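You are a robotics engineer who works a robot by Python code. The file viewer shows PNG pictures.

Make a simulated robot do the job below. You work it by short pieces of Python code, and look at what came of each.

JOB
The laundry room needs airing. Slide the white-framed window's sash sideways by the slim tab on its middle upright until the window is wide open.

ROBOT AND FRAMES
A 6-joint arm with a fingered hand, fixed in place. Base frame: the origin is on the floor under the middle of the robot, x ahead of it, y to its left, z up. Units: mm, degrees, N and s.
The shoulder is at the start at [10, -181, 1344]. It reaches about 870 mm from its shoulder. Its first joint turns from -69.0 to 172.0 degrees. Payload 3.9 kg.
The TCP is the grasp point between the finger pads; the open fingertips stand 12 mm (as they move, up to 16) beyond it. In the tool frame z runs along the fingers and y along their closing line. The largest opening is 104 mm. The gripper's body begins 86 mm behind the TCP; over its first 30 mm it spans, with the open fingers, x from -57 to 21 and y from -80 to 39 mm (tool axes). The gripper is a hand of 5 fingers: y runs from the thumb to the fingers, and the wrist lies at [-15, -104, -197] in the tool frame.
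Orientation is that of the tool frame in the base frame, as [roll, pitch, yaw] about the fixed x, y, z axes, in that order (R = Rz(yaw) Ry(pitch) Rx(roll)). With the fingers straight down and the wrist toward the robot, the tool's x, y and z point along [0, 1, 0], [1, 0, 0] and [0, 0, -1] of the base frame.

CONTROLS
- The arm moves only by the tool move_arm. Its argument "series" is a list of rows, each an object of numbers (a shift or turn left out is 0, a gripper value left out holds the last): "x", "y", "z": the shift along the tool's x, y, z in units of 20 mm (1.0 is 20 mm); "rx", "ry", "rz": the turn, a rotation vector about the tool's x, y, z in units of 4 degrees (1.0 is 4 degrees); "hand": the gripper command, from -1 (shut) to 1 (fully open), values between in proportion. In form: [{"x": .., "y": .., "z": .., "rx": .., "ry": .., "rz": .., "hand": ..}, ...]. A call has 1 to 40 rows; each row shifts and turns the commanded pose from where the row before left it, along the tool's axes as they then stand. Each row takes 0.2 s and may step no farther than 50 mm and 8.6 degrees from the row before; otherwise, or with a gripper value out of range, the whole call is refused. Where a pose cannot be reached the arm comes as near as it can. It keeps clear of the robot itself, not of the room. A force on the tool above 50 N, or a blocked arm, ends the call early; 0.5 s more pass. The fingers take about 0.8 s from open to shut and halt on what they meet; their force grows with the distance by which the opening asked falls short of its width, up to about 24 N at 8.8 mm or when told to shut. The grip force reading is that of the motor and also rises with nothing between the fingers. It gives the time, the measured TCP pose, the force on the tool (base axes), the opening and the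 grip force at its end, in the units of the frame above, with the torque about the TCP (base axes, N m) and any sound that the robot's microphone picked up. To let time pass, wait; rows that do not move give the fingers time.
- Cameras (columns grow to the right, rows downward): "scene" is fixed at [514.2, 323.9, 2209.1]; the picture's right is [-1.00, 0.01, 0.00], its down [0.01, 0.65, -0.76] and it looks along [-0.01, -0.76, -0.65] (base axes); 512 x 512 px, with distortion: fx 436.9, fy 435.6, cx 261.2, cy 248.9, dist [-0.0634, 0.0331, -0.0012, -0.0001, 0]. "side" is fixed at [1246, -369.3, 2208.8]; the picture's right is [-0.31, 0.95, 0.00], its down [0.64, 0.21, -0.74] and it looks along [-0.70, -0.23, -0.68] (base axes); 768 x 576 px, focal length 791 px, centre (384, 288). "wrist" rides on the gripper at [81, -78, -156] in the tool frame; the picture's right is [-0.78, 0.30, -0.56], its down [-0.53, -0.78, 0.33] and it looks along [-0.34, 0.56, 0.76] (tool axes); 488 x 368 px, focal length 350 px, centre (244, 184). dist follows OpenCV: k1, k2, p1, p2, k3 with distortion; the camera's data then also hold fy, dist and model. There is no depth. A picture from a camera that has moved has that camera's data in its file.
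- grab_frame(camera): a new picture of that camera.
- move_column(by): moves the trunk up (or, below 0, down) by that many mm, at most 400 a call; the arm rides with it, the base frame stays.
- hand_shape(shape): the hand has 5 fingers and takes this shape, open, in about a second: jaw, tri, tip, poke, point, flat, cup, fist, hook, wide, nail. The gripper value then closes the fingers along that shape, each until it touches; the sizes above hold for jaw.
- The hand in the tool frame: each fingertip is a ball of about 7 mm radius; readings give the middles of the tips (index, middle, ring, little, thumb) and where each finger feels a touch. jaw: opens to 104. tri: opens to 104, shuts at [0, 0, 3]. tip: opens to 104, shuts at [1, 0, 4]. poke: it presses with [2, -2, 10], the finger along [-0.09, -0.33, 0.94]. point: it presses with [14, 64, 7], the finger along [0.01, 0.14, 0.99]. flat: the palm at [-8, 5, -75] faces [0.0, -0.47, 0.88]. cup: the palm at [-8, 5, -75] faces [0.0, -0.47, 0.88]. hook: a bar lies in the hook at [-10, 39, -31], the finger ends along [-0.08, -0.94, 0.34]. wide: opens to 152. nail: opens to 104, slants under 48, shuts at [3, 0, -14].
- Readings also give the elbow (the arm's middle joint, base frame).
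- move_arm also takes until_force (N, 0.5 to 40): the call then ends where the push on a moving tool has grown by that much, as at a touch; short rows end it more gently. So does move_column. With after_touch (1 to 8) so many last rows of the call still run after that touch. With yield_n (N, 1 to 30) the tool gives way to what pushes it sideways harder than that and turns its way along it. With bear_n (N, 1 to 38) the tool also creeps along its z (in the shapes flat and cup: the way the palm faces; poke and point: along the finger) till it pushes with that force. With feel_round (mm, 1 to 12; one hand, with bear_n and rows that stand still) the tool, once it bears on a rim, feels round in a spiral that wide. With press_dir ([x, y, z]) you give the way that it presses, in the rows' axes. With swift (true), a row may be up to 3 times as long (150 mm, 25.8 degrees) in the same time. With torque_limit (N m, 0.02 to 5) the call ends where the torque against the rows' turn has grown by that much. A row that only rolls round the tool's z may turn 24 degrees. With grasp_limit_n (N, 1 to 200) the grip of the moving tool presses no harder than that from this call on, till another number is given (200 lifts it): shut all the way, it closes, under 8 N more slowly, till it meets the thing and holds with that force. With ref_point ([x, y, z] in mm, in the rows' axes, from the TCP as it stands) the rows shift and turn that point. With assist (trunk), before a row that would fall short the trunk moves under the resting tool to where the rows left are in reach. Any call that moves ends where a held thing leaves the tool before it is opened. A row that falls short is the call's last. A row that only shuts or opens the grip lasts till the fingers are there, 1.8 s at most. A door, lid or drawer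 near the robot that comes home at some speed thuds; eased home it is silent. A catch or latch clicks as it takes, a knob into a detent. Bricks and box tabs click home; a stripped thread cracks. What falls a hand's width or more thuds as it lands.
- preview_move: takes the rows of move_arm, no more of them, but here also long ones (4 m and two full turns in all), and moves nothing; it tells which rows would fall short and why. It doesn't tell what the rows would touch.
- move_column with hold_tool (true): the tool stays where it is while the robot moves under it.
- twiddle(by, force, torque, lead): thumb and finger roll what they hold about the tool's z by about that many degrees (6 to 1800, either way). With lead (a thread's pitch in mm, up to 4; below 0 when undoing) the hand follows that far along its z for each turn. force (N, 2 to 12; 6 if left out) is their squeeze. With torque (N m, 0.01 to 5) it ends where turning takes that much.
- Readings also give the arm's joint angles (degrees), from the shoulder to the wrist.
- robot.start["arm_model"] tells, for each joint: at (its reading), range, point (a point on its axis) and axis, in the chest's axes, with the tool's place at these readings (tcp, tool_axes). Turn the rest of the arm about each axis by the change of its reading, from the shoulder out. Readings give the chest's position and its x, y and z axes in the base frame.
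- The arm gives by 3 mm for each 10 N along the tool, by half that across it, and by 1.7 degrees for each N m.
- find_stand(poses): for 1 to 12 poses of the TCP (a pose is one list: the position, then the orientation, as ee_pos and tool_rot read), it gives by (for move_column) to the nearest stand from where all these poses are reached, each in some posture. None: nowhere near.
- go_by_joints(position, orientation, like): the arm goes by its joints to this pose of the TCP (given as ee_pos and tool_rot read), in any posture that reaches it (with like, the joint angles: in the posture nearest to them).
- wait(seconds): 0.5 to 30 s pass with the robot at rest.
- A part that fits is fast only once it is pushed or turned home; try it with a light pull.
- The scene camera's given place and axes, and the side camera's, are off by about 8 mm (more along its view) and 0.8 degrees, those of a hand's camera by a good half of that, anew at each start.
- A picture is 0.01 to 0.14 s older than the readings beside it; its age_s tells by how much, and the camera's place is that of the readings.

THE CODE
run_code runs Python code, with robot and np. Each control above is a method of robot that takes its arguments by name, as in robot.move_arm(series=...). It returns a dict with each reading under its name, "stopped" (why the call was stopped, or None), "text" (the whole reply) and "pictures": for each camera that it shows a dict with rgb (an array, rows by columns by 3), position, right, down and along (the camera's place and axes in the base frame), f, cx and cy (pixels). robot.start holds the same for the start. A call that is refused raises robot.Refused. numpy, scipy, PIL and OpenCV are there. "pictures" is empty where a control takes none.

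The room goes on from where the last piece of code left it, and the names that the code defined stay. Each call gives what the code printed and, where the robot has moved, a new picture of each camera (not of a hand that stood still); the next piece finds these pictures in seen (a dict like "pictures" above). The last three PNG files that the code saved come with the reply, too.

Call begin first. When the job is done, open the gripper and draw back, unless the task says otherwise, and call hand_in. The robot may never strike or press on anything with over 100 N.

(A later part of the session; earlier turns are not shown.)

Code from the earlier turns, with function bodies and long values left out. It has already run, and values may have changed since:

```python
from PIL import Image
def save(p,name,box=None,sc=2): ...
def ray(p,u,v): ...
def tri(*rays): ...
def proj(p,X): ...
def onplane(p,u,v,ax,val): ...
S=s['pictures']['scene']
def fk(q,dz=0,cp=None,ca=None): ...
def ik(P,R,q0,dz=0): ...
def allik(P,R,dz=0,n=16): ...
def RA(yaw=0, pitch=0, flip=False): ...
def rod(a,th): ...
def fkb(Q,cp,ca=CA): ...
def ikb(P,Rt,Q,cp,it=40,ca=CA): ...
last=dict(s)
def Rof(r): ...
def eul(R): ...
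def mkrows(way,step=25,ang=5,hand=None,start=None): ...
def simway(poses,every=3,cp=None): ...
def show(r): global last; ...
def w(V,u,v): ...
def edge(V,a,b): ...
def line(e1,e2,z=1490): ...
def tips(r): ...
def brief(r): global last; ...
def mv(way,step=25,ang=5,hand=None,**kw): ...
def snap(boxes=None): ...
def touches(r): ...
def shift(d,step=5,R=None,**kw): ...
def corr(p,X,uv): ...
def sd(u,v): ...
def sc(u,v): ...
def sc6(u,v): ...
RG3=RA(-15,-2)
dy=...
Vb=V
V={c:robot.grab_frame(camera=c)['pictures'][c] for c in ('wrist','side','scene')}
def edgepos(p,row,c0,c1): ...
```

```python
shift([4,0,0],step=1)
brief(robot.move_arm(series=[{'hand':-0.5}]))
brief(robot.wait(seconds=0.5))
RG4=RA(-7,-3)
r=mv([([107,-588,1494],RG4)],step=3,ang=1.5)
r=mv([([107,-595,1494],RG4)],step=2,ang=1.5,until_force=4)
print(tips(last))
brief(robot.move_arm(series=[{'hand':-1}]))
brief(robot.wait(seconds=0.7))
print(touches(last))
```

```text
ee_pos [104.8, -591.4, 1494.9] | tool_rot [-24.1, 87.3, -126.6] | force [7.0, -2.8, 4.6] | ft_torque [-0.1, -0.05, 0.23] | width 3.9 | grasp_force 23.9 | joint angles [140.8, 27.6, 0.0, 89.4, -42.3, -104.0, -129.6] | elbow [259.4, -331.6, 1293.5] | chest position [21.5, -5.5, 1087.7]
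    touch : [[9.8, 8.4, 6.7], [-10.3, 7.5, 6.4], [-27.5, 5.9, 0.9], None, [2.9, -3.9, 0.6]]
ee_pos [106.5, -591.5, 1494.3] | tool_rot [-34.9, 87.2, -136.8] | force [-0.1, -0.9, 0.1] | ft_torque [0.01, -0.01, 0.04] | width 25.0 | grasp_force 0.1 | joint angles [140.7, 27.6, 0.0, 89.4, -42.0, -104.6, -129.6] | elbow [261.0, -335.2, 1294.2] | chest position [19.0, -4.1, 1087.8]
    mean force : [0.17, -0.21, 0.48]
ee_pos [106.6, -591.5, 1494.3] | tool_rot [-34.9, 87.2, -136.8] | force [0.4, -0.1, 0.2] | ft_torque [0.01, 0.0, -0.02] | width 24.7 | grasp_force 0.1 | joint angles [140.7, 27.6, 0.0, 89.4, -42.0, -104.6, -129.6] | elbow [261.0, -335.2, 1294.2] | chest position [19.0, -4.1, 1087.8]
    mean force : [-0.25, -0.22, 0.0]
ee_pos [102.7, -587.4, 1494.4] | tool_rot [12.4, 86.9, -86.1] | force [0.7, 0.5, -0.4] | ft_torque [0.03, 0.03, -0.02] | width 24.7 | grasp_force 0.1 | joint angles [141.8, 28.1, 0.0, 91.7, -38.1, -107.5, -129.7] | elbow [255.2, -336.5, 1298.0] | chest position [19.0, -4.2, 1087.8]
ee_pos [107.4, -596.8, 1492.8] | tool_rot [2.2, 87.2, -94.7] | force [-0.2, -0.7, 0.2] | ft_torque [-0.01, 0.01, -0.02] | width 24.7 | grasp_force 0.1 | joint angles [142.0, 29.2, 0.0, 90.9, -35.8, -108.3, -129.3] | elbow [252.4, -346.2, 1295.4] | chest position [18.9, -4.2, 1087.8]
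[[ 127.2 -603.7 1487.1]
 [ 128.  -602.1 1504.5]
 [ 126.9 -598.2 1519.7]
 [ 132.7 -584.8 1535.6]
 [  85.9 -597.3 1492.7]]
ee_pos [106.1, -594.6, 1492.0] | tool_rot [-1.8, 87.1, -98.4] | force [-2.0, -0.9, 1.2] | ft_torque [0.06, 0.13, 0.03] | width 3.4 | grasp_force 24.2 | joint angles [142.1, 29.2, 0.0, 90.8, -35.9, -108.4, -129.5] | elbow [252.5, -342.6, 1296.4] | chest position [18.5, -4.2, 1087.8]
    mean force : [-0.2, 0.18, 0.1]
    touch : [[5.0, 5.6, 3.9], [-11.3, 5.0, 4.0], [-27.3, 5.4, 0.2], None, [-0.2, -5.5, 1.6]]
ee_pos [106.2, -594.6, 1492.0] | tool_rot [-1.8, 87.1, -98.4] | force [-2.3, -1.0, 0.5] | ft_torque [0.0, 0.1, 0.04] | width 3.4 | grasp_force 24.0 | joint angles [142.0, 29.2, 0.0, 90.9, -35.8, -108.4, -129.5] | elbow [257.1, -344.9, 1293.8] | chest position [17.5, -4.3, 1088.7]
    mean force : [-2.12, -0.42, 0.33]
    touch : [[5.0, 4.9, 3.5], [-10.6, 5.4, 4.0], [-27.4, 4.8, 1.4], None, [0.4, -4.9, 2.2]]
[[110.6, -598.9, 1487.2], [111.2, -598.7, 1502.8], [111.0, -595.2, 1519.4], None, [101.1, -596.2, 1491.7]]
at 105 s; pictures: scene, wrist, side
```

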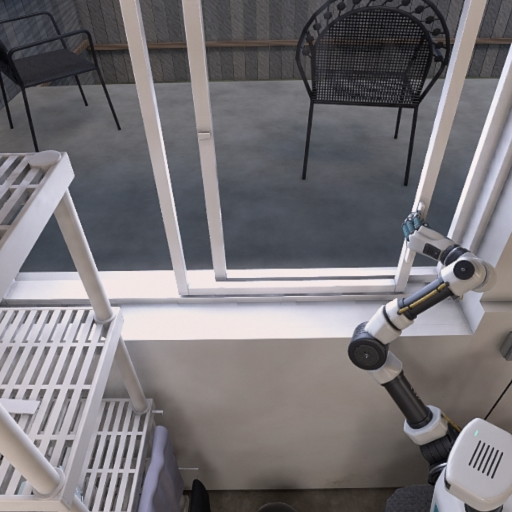

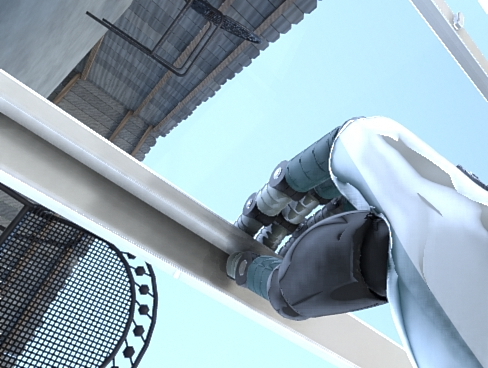

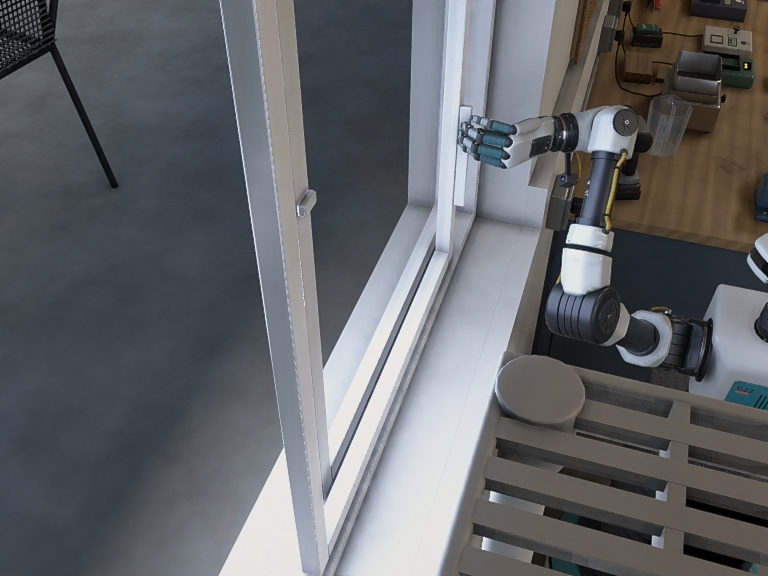

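```python
r=shift([-32,-1,0],step=1,until_force=37)
print(touches(last))
V={c:robot.grab_frame(camera=c)['pictures'][c] for c in ('wrist','side','scene')}
for row in (100,150,200):
    print(row,edgepos(Vb['scene'],row,130,190),edgepos(V['scene'],row,130,190))
```

```text
ee_pos [95.3, -591.7, 1494.0] | tool_rot [-30.4, 86.5, -125.2] | force [36.9, -0.9, -1.8] | ft_torque [0.0, 0.44, 0.4] | width 7.1 | grasp_force 24.5 | joint angles [148.0, 28.1, 0.0, 88.8, -37.3, -110.7, -134.5] | elbow [231.4, -334.9, 1316.0] | chest position [30.4, -4.3, 1088.1]
    touch : [[6.3, 16.9, 6.2], [-10.8, 16.3, 7.0], [-28.0, 15.0, 2.5], None, [1.5, 5.7, -1.2]]
[[111.4, -599.6, 1487.5], [111.3, -599.5, 1504.6], [111.0, -594.1, 1521.6], None, [101.0, -591.1, 1492.3]]
100 138.46716101694915 138.46470588235294
150 148.56549815498155 148.54379562043795
200 158.64775016789793 158.64468371467026
at 112 s; pictures: scene, wrist, side
```

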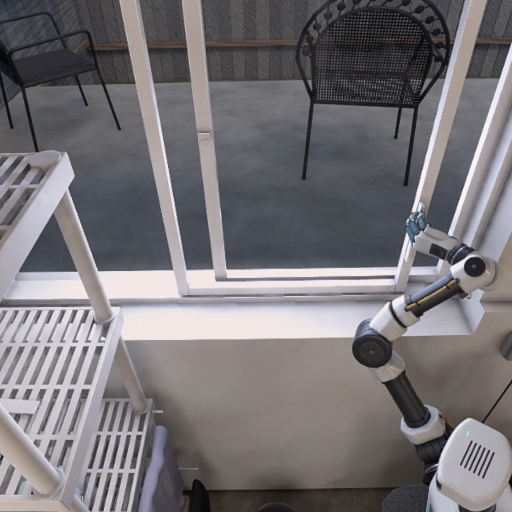

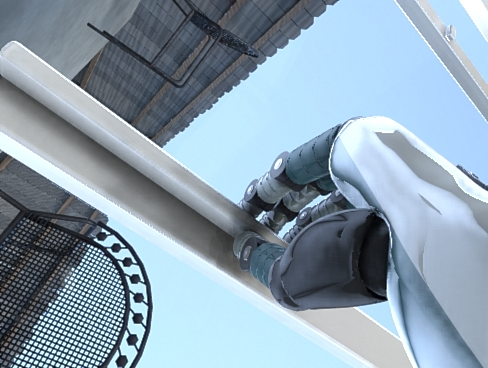

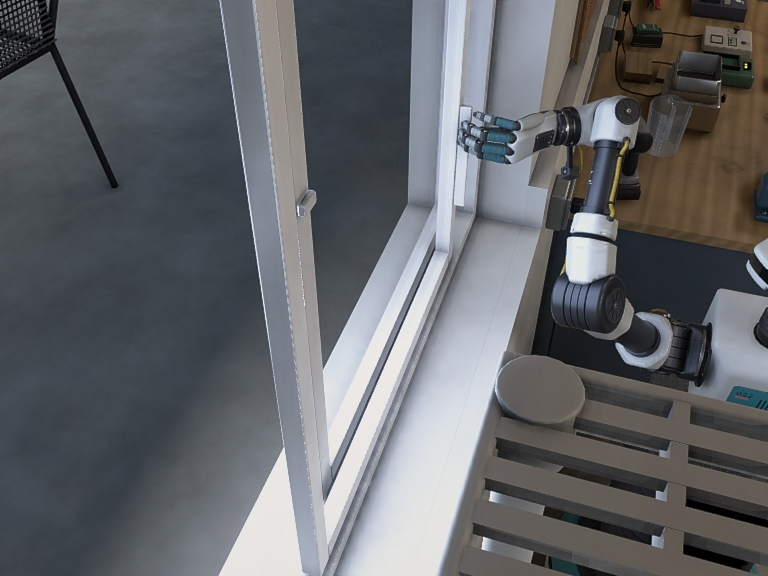

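```python
for k in range(8):
    fx=last['force'][0]
    if fx<4: break
    r=shift([float(np.clip(fx*0.4,2,10)),0,0],step=2)
brief(robot.move_arm(series=[{'hand':-0.4}]))
brief(robot.wait(seconds=0.5))
print(tips(last))
```

```text
ee_pos [94.7, -593.7, 1493.6] | tool_rot [-23.9, 86.7, -119.0] | force [23.1, 1.9, 0.2] | ft_torque [0.0, 0.35, 0.33] | width 7.0 | grasp_force 23.9 | joint angles [146.6, 28.4, 0.0, 89.4, -36.8, -110.3, -133.3] | elbow [235.8, -337.0, 1312.9] | chest position [27.9, -3.7, 1087.2]
    touch : [[7.0, 15.9, 6.1], [-11.1, 15.8, 6.4], [-28.5, 15.5, 3.1], None, [0.7, 5.3, 0.1]]
ee_pos [99.9, -592.4, 1492.2] | tool_rot [-12.6, 87.0, -108.6] | force [10.2, 1.8, 0.8] | ft_torque [0.07, 0.29, 0.19] | width 6.1 | grasp_force 24.4 | joint angles [144.7, 28.7, 0.0, 90.0, -36.5, -109.6, -131.7] | elbow [245.0, -340.0, 1305.2] | chest position [22.4, -2.6, 1087.9]
    touch : [[7.2, 13.0, 6.0], [-11.7, 13.0, 6.4], [-28.0, 11.7, 2.1], None, [0.5, 2.3, 0.1]]
ee_pos [99.3, -592.9, 1493.5] | tool_rot [-10.3, 87.2, -106.6] | force [5.2, 5.3, -1.6] | ft_torque [0.09, 0.26, 0.19] | width 5.8 | grasp_force 24.4 | joint angles [144.1, 28.7, 0.0, 90.1, -36.6, -109.2, -131.1] | elbow [244.9, -339.4, 1304.5] | chest position [20.4, -2.7, 1089.1]
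    touch : [[5.8, 12.3, 6.0], [-11.3, 11.9, 6.2], [-28.1, 11.0, 2.1], None, [1.2, 1.6, 1.0]]
ee_pos [101.4, -591.8, 1492.7] | tool_rot [-8.7, 87.3, -105.1] | force [2.3, 6.0, -0.7] | ft_torque [0.06, 0.21, 0.16] | width 5.8 | grasp_force 23.8 | joint angles [143.7, 28.9, 0.0, 90.2, -36.4, -109.0, -130.7] | elbow [246.1, -340.9, 1302.3] | chest position [20.9, -1.8, 1087.8]
    touch : [[5.3, 12.0, 6.0], [-12.1, 10.6, 6.0], [-27.1, 11.1, 1.7], None, [1.2, 0.1, 1.1]]
ee_pos [101.2, -592.8, 1492.6] | tool_rot [2.2, 87.2, -94.5] | force [-0.6, 0.4, 0.3] | ft_torque [0.02, 0.01, 0.06] | width 33.0 | grasp_force 0.0 | joint angles [143.4, 28.8, 0.0, 90.6, -36.6, -108.8, -130.5] | elbow [247.6, -344.1, 1301.6] | chest position [18.9, -3.5, 1088.0]
    mean force : [-0.11, 0.06, -0.08]
ee_pos [101.6, -592.6, 1492.8] | tool_rot [4.2, 87.2, -92.4] | force [0.0, -0.2, -0.1] | ft_torque [0.0, -0.03, -0.02] | width 33.0 | grasp_force 0.1 | joint angles [143.4, 28.8, 0.0, 90.6, -36.5, -108.8, -130.4] | elbow [247.2, -337.1, 1303.6] | chest position [19.0, -3.4, 1088.0]
    mean force : [0.05, -0.02, -0.2]
[[ 123.4 -599.3 1487.1]
 [ 124.5 -598.5 1504.2]
 [ 123.9 -593.8 1519.9]
 [ 128.5 -581.8 1534.6]
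 [  77.  -592.9 1492.6]]
at 120 s; pictures: scene, wrist, side
```

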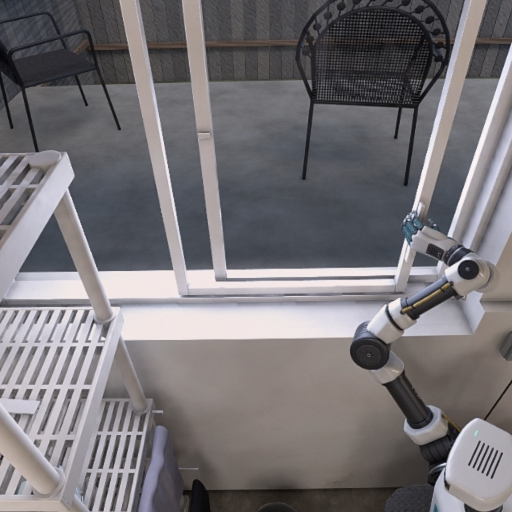

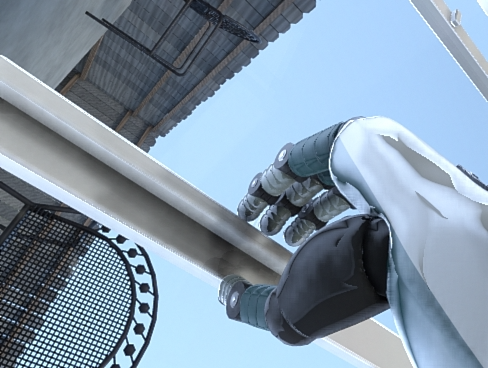

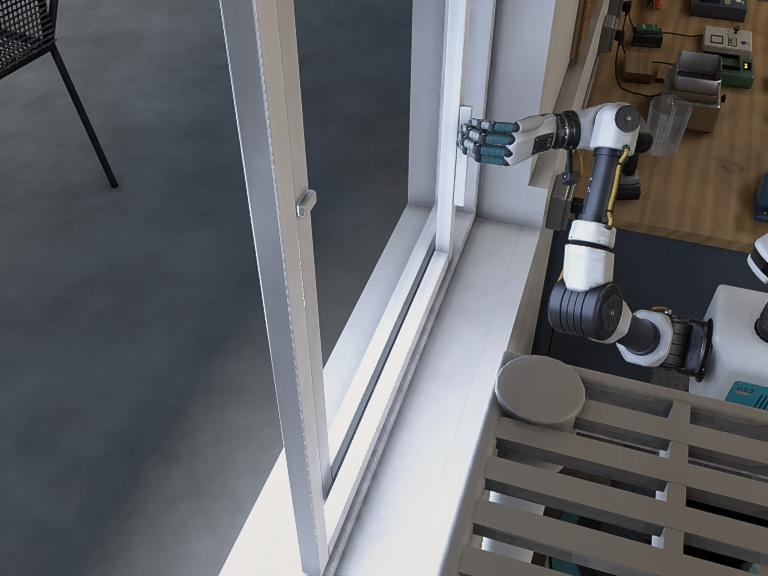

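```python
r=mv([([104,-550,1493],RA(-7,-3))],step=5,until_force=5)
way=[([200,-480,1493],RA(-15,-5)),([360,-410,1480],RA(-10,-10))]
rows,poses=mkrows(way,step=15,ang=3,hand=1)
simway(poses,3)
pv=robot.preview_move(series=rows);print(pv['text'])
```

```text
ee_pos [102.7, -552.7, 1494.2] | tool_rot [-0.5, 87.2, -97.6] | force [-0.5, 0.1, -1.0] | ft_torque [0.01, 0.0, 0.02] | width 33.0 | grasp_force 0.1 | joint angles [143.1, 22.8, 0.0, 93.5, -43.6, -110.5, -132.5] | elbow [260.9, -312.2, 1309.4] | chest position [19.0, -3.0, 1088.0]
0 [ 113.5 -544.6 1494.1] [ 140.4   22.2    0.    94.7  -44.3 -109.7 -131.3] err 0.0 elb [ 271.3 -307.6 1302.3] wr [  37.4 -334.3 1498.6]
3 [ 145.9 -520.4 1493.7] [ 134.6   18.     0.    96.8  -49.3 -106.4 -128.6] err 0.0 elb [ 299.7 -284.5 1284. ] wr [  79.6 -306.8 1495.7]
6 [ 178.4 -496.2 1493.3] [ 129.2   13.3    0.    97.3  -54.9 -102.3 -125.4] err 0.0 elb [ 323.8 -258.6 1264. ] wr [ 121.9 -279.7 1492.8]
9 [ 213.3 -474.2 1491.9] [ 124.4    9.1    0.    97.1  -59.2  -98.6 -121.6] err 0.0 elb [ 342.6 -234.5 1242.7] wr [ 162.  -256.5 1488.2]
12 [ 253.3 -456.7 1488.7] [ 119.9    5.8    0.    96.8  -60.4  -96.1 -117.9] err 0.0 elb [ 356.4 -215.6 1221. ] wr [ 197.2 -240.3 1480.6]
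15 [ 293.3 -439.2 1485.4] [ 115.9    2.6    0.    95.7  -61.6  -93.1 -113.9] err 0.0 elb [ 366.7 -197.1 1200. ] wr [ 232.5 -224.3 1473. ]
18 [ 333.3 -421.7 1482.2] [ 112.4   -0.4    0.    93.6  -63.   -89.7 -109.6] err 0.0 elb [ 373.8 -179.7 1180.6] wr [ 267.7 -208.5 1465.5]
20 [ 360. -410. 1480.] [ 110.3   -2.2    0.    91.7  -63.9  -87.4 -106.5] err 0.0 elb [ 376.9 -169.2 1168.9] wr [ 291.3 -198.  1460.5]
every row is in reach
fingertips at the last pose, as now bent (base frame): [[381.0, -419.0, 1473.0], [382.0, -416.0, 1490.0], [383.0, -410.0, 1505.0], [388.0, -396.0, 1518.0], [335.0, -409.0, 1479.0]]
at 122 s; pictures: scene, wrist, side
```

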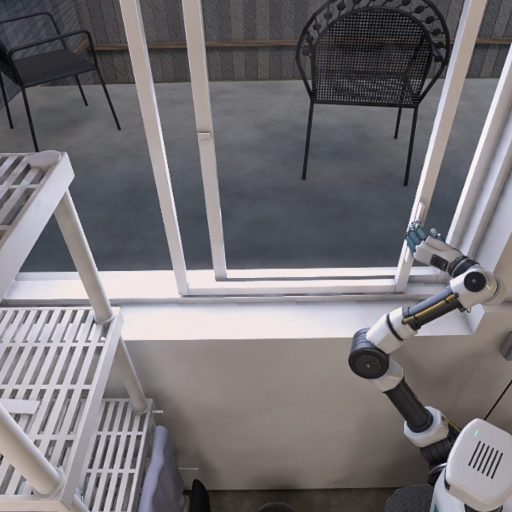

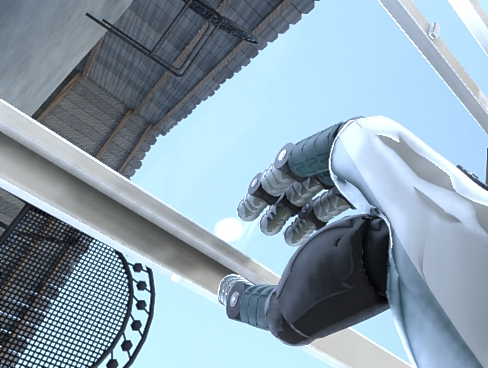

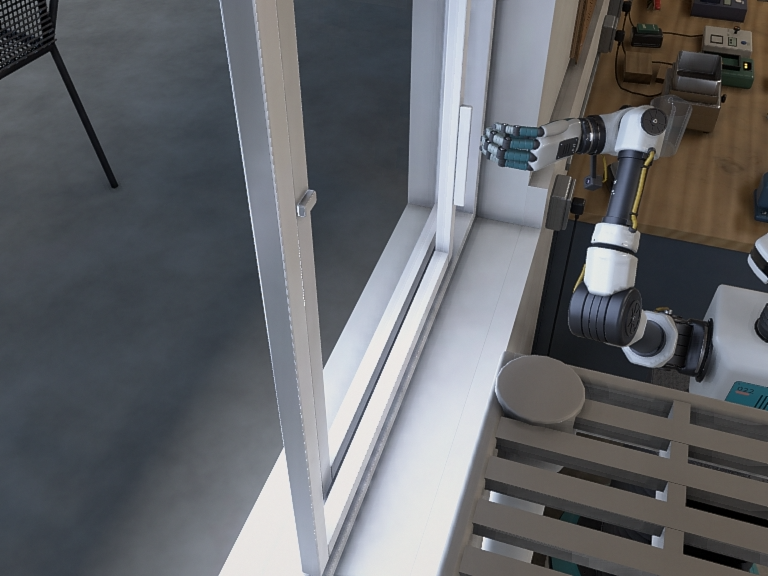

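```python
r=brief(robot.move_arm(series=rows))
brief(robot.wait(seconds=3))
V={c:robot.grab_frame(camera=c)['pictures'][c] for c in ('wrist','side','scene')}
for row in (100,150,200):
    print(row,edgepos(Vb['scene'],row,130,190),edgepos(V['scene'],row,130,190))
Image.fromarray(np.hstack([np.asarray(S['rgb']),np.asarray(V['scene']['rgb'])]).astype(np.uint8)).resize((1536,768),Image.LANCZOS).save('a.png')
```

```text
ee_pos [359.6, -410.8, 1477.9] | tool_rot [-0.6, 79.7, -100.6] | force [-0.1, 0.7, -0.6] | ft_torque [-0.02, -0.02, -0.01] | width 101.3 | grasp_force 0.0 | joint angles [110.4, -2.4, 0.0, 92.3, -64.1, -87.5, -107.4] | elbow [376.6, -165.2, 1168.9] | chest position [20.1, -2.1, 1087.8]
ee_pos [359.5, -410.9, 1477.8] | tool_rot [-0.6, 79.7, -100.6] | force [0.1, 0.4, 0.2] | ft_torque [0.02, -0.01, 0.01] | width 101.3 | grasp_force 0.1 | joint angles [110.4, -2.4, 0.0, 92.4, -64.1, -87.5, -107.4] | elbow [376.6, -165.2, 1168.9] | chest position [20.0, -2.1, 1087.8]
    mean force : [0.05, 0.09, 0.14]
100 138.46716101694915 138.48453608247422
150 148.56549815498155 148.51623686723974
200 158.64775016789793 158.66076115485563
at 129 s; pictures: scene, wrist, side, a.png
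```

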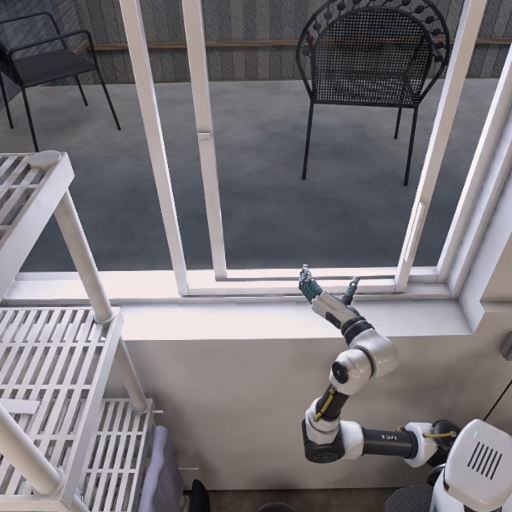

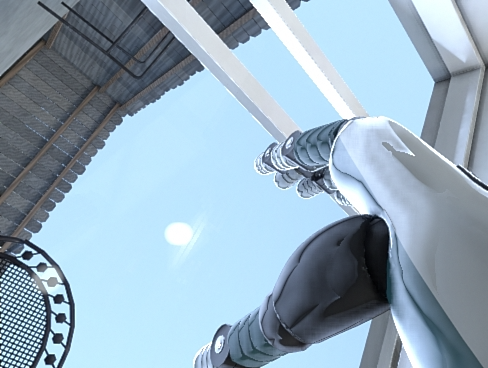

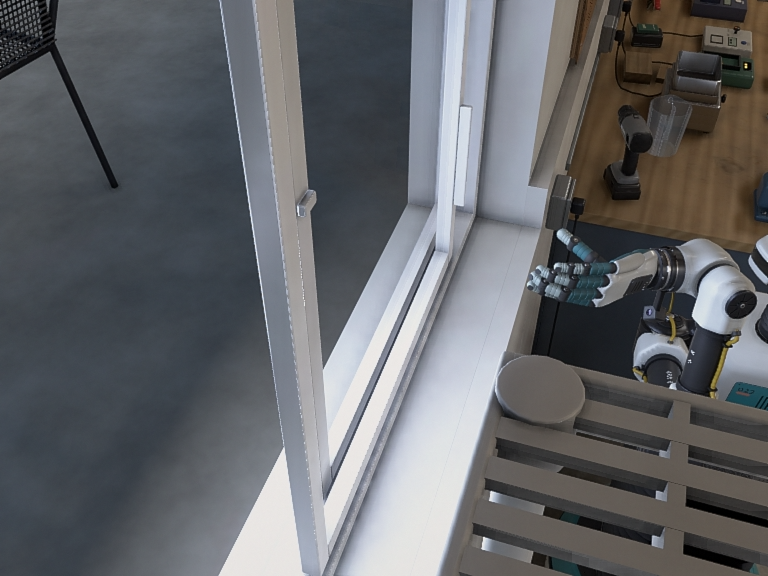

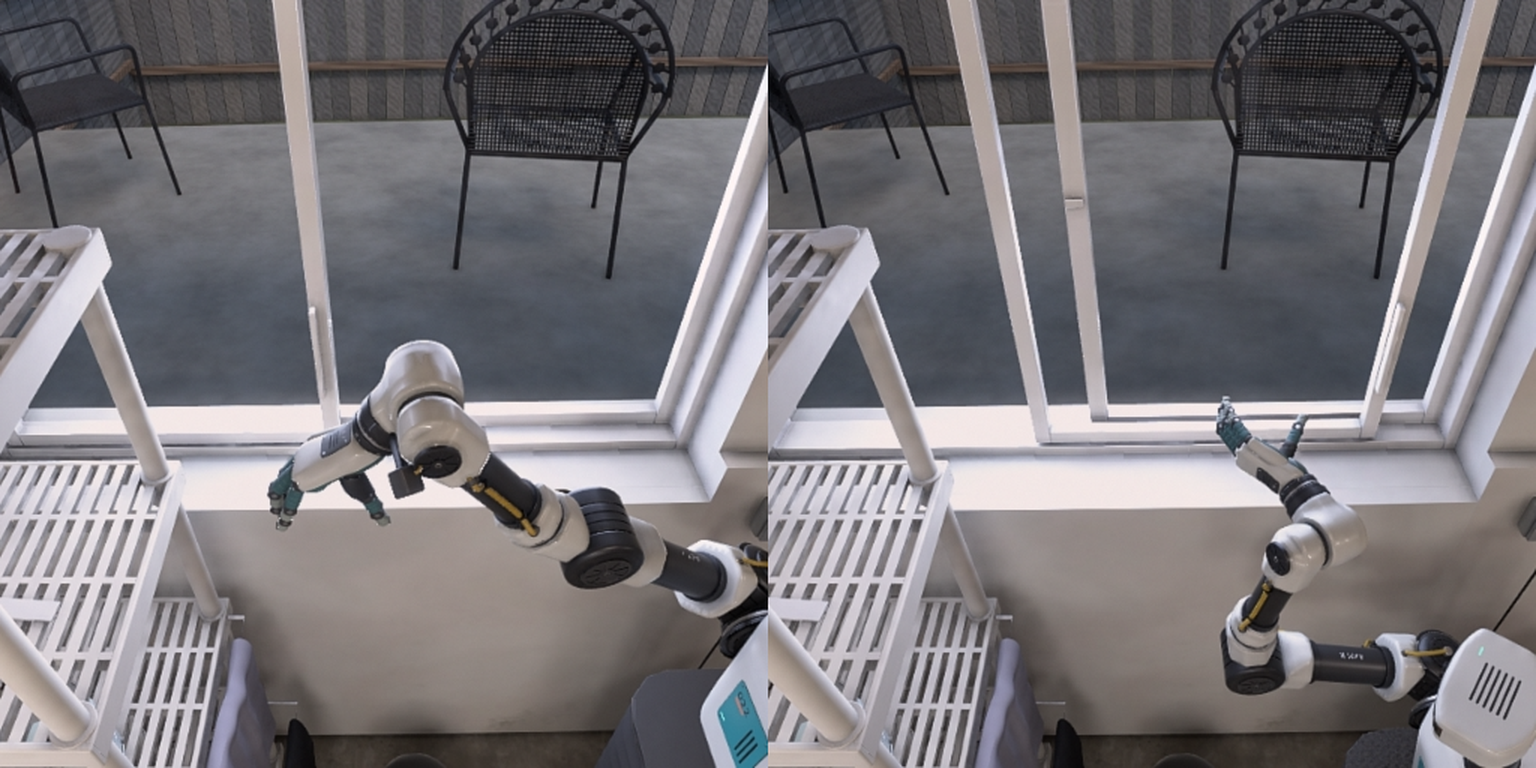

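Request:
hand_in()

```text
Handed in.
```

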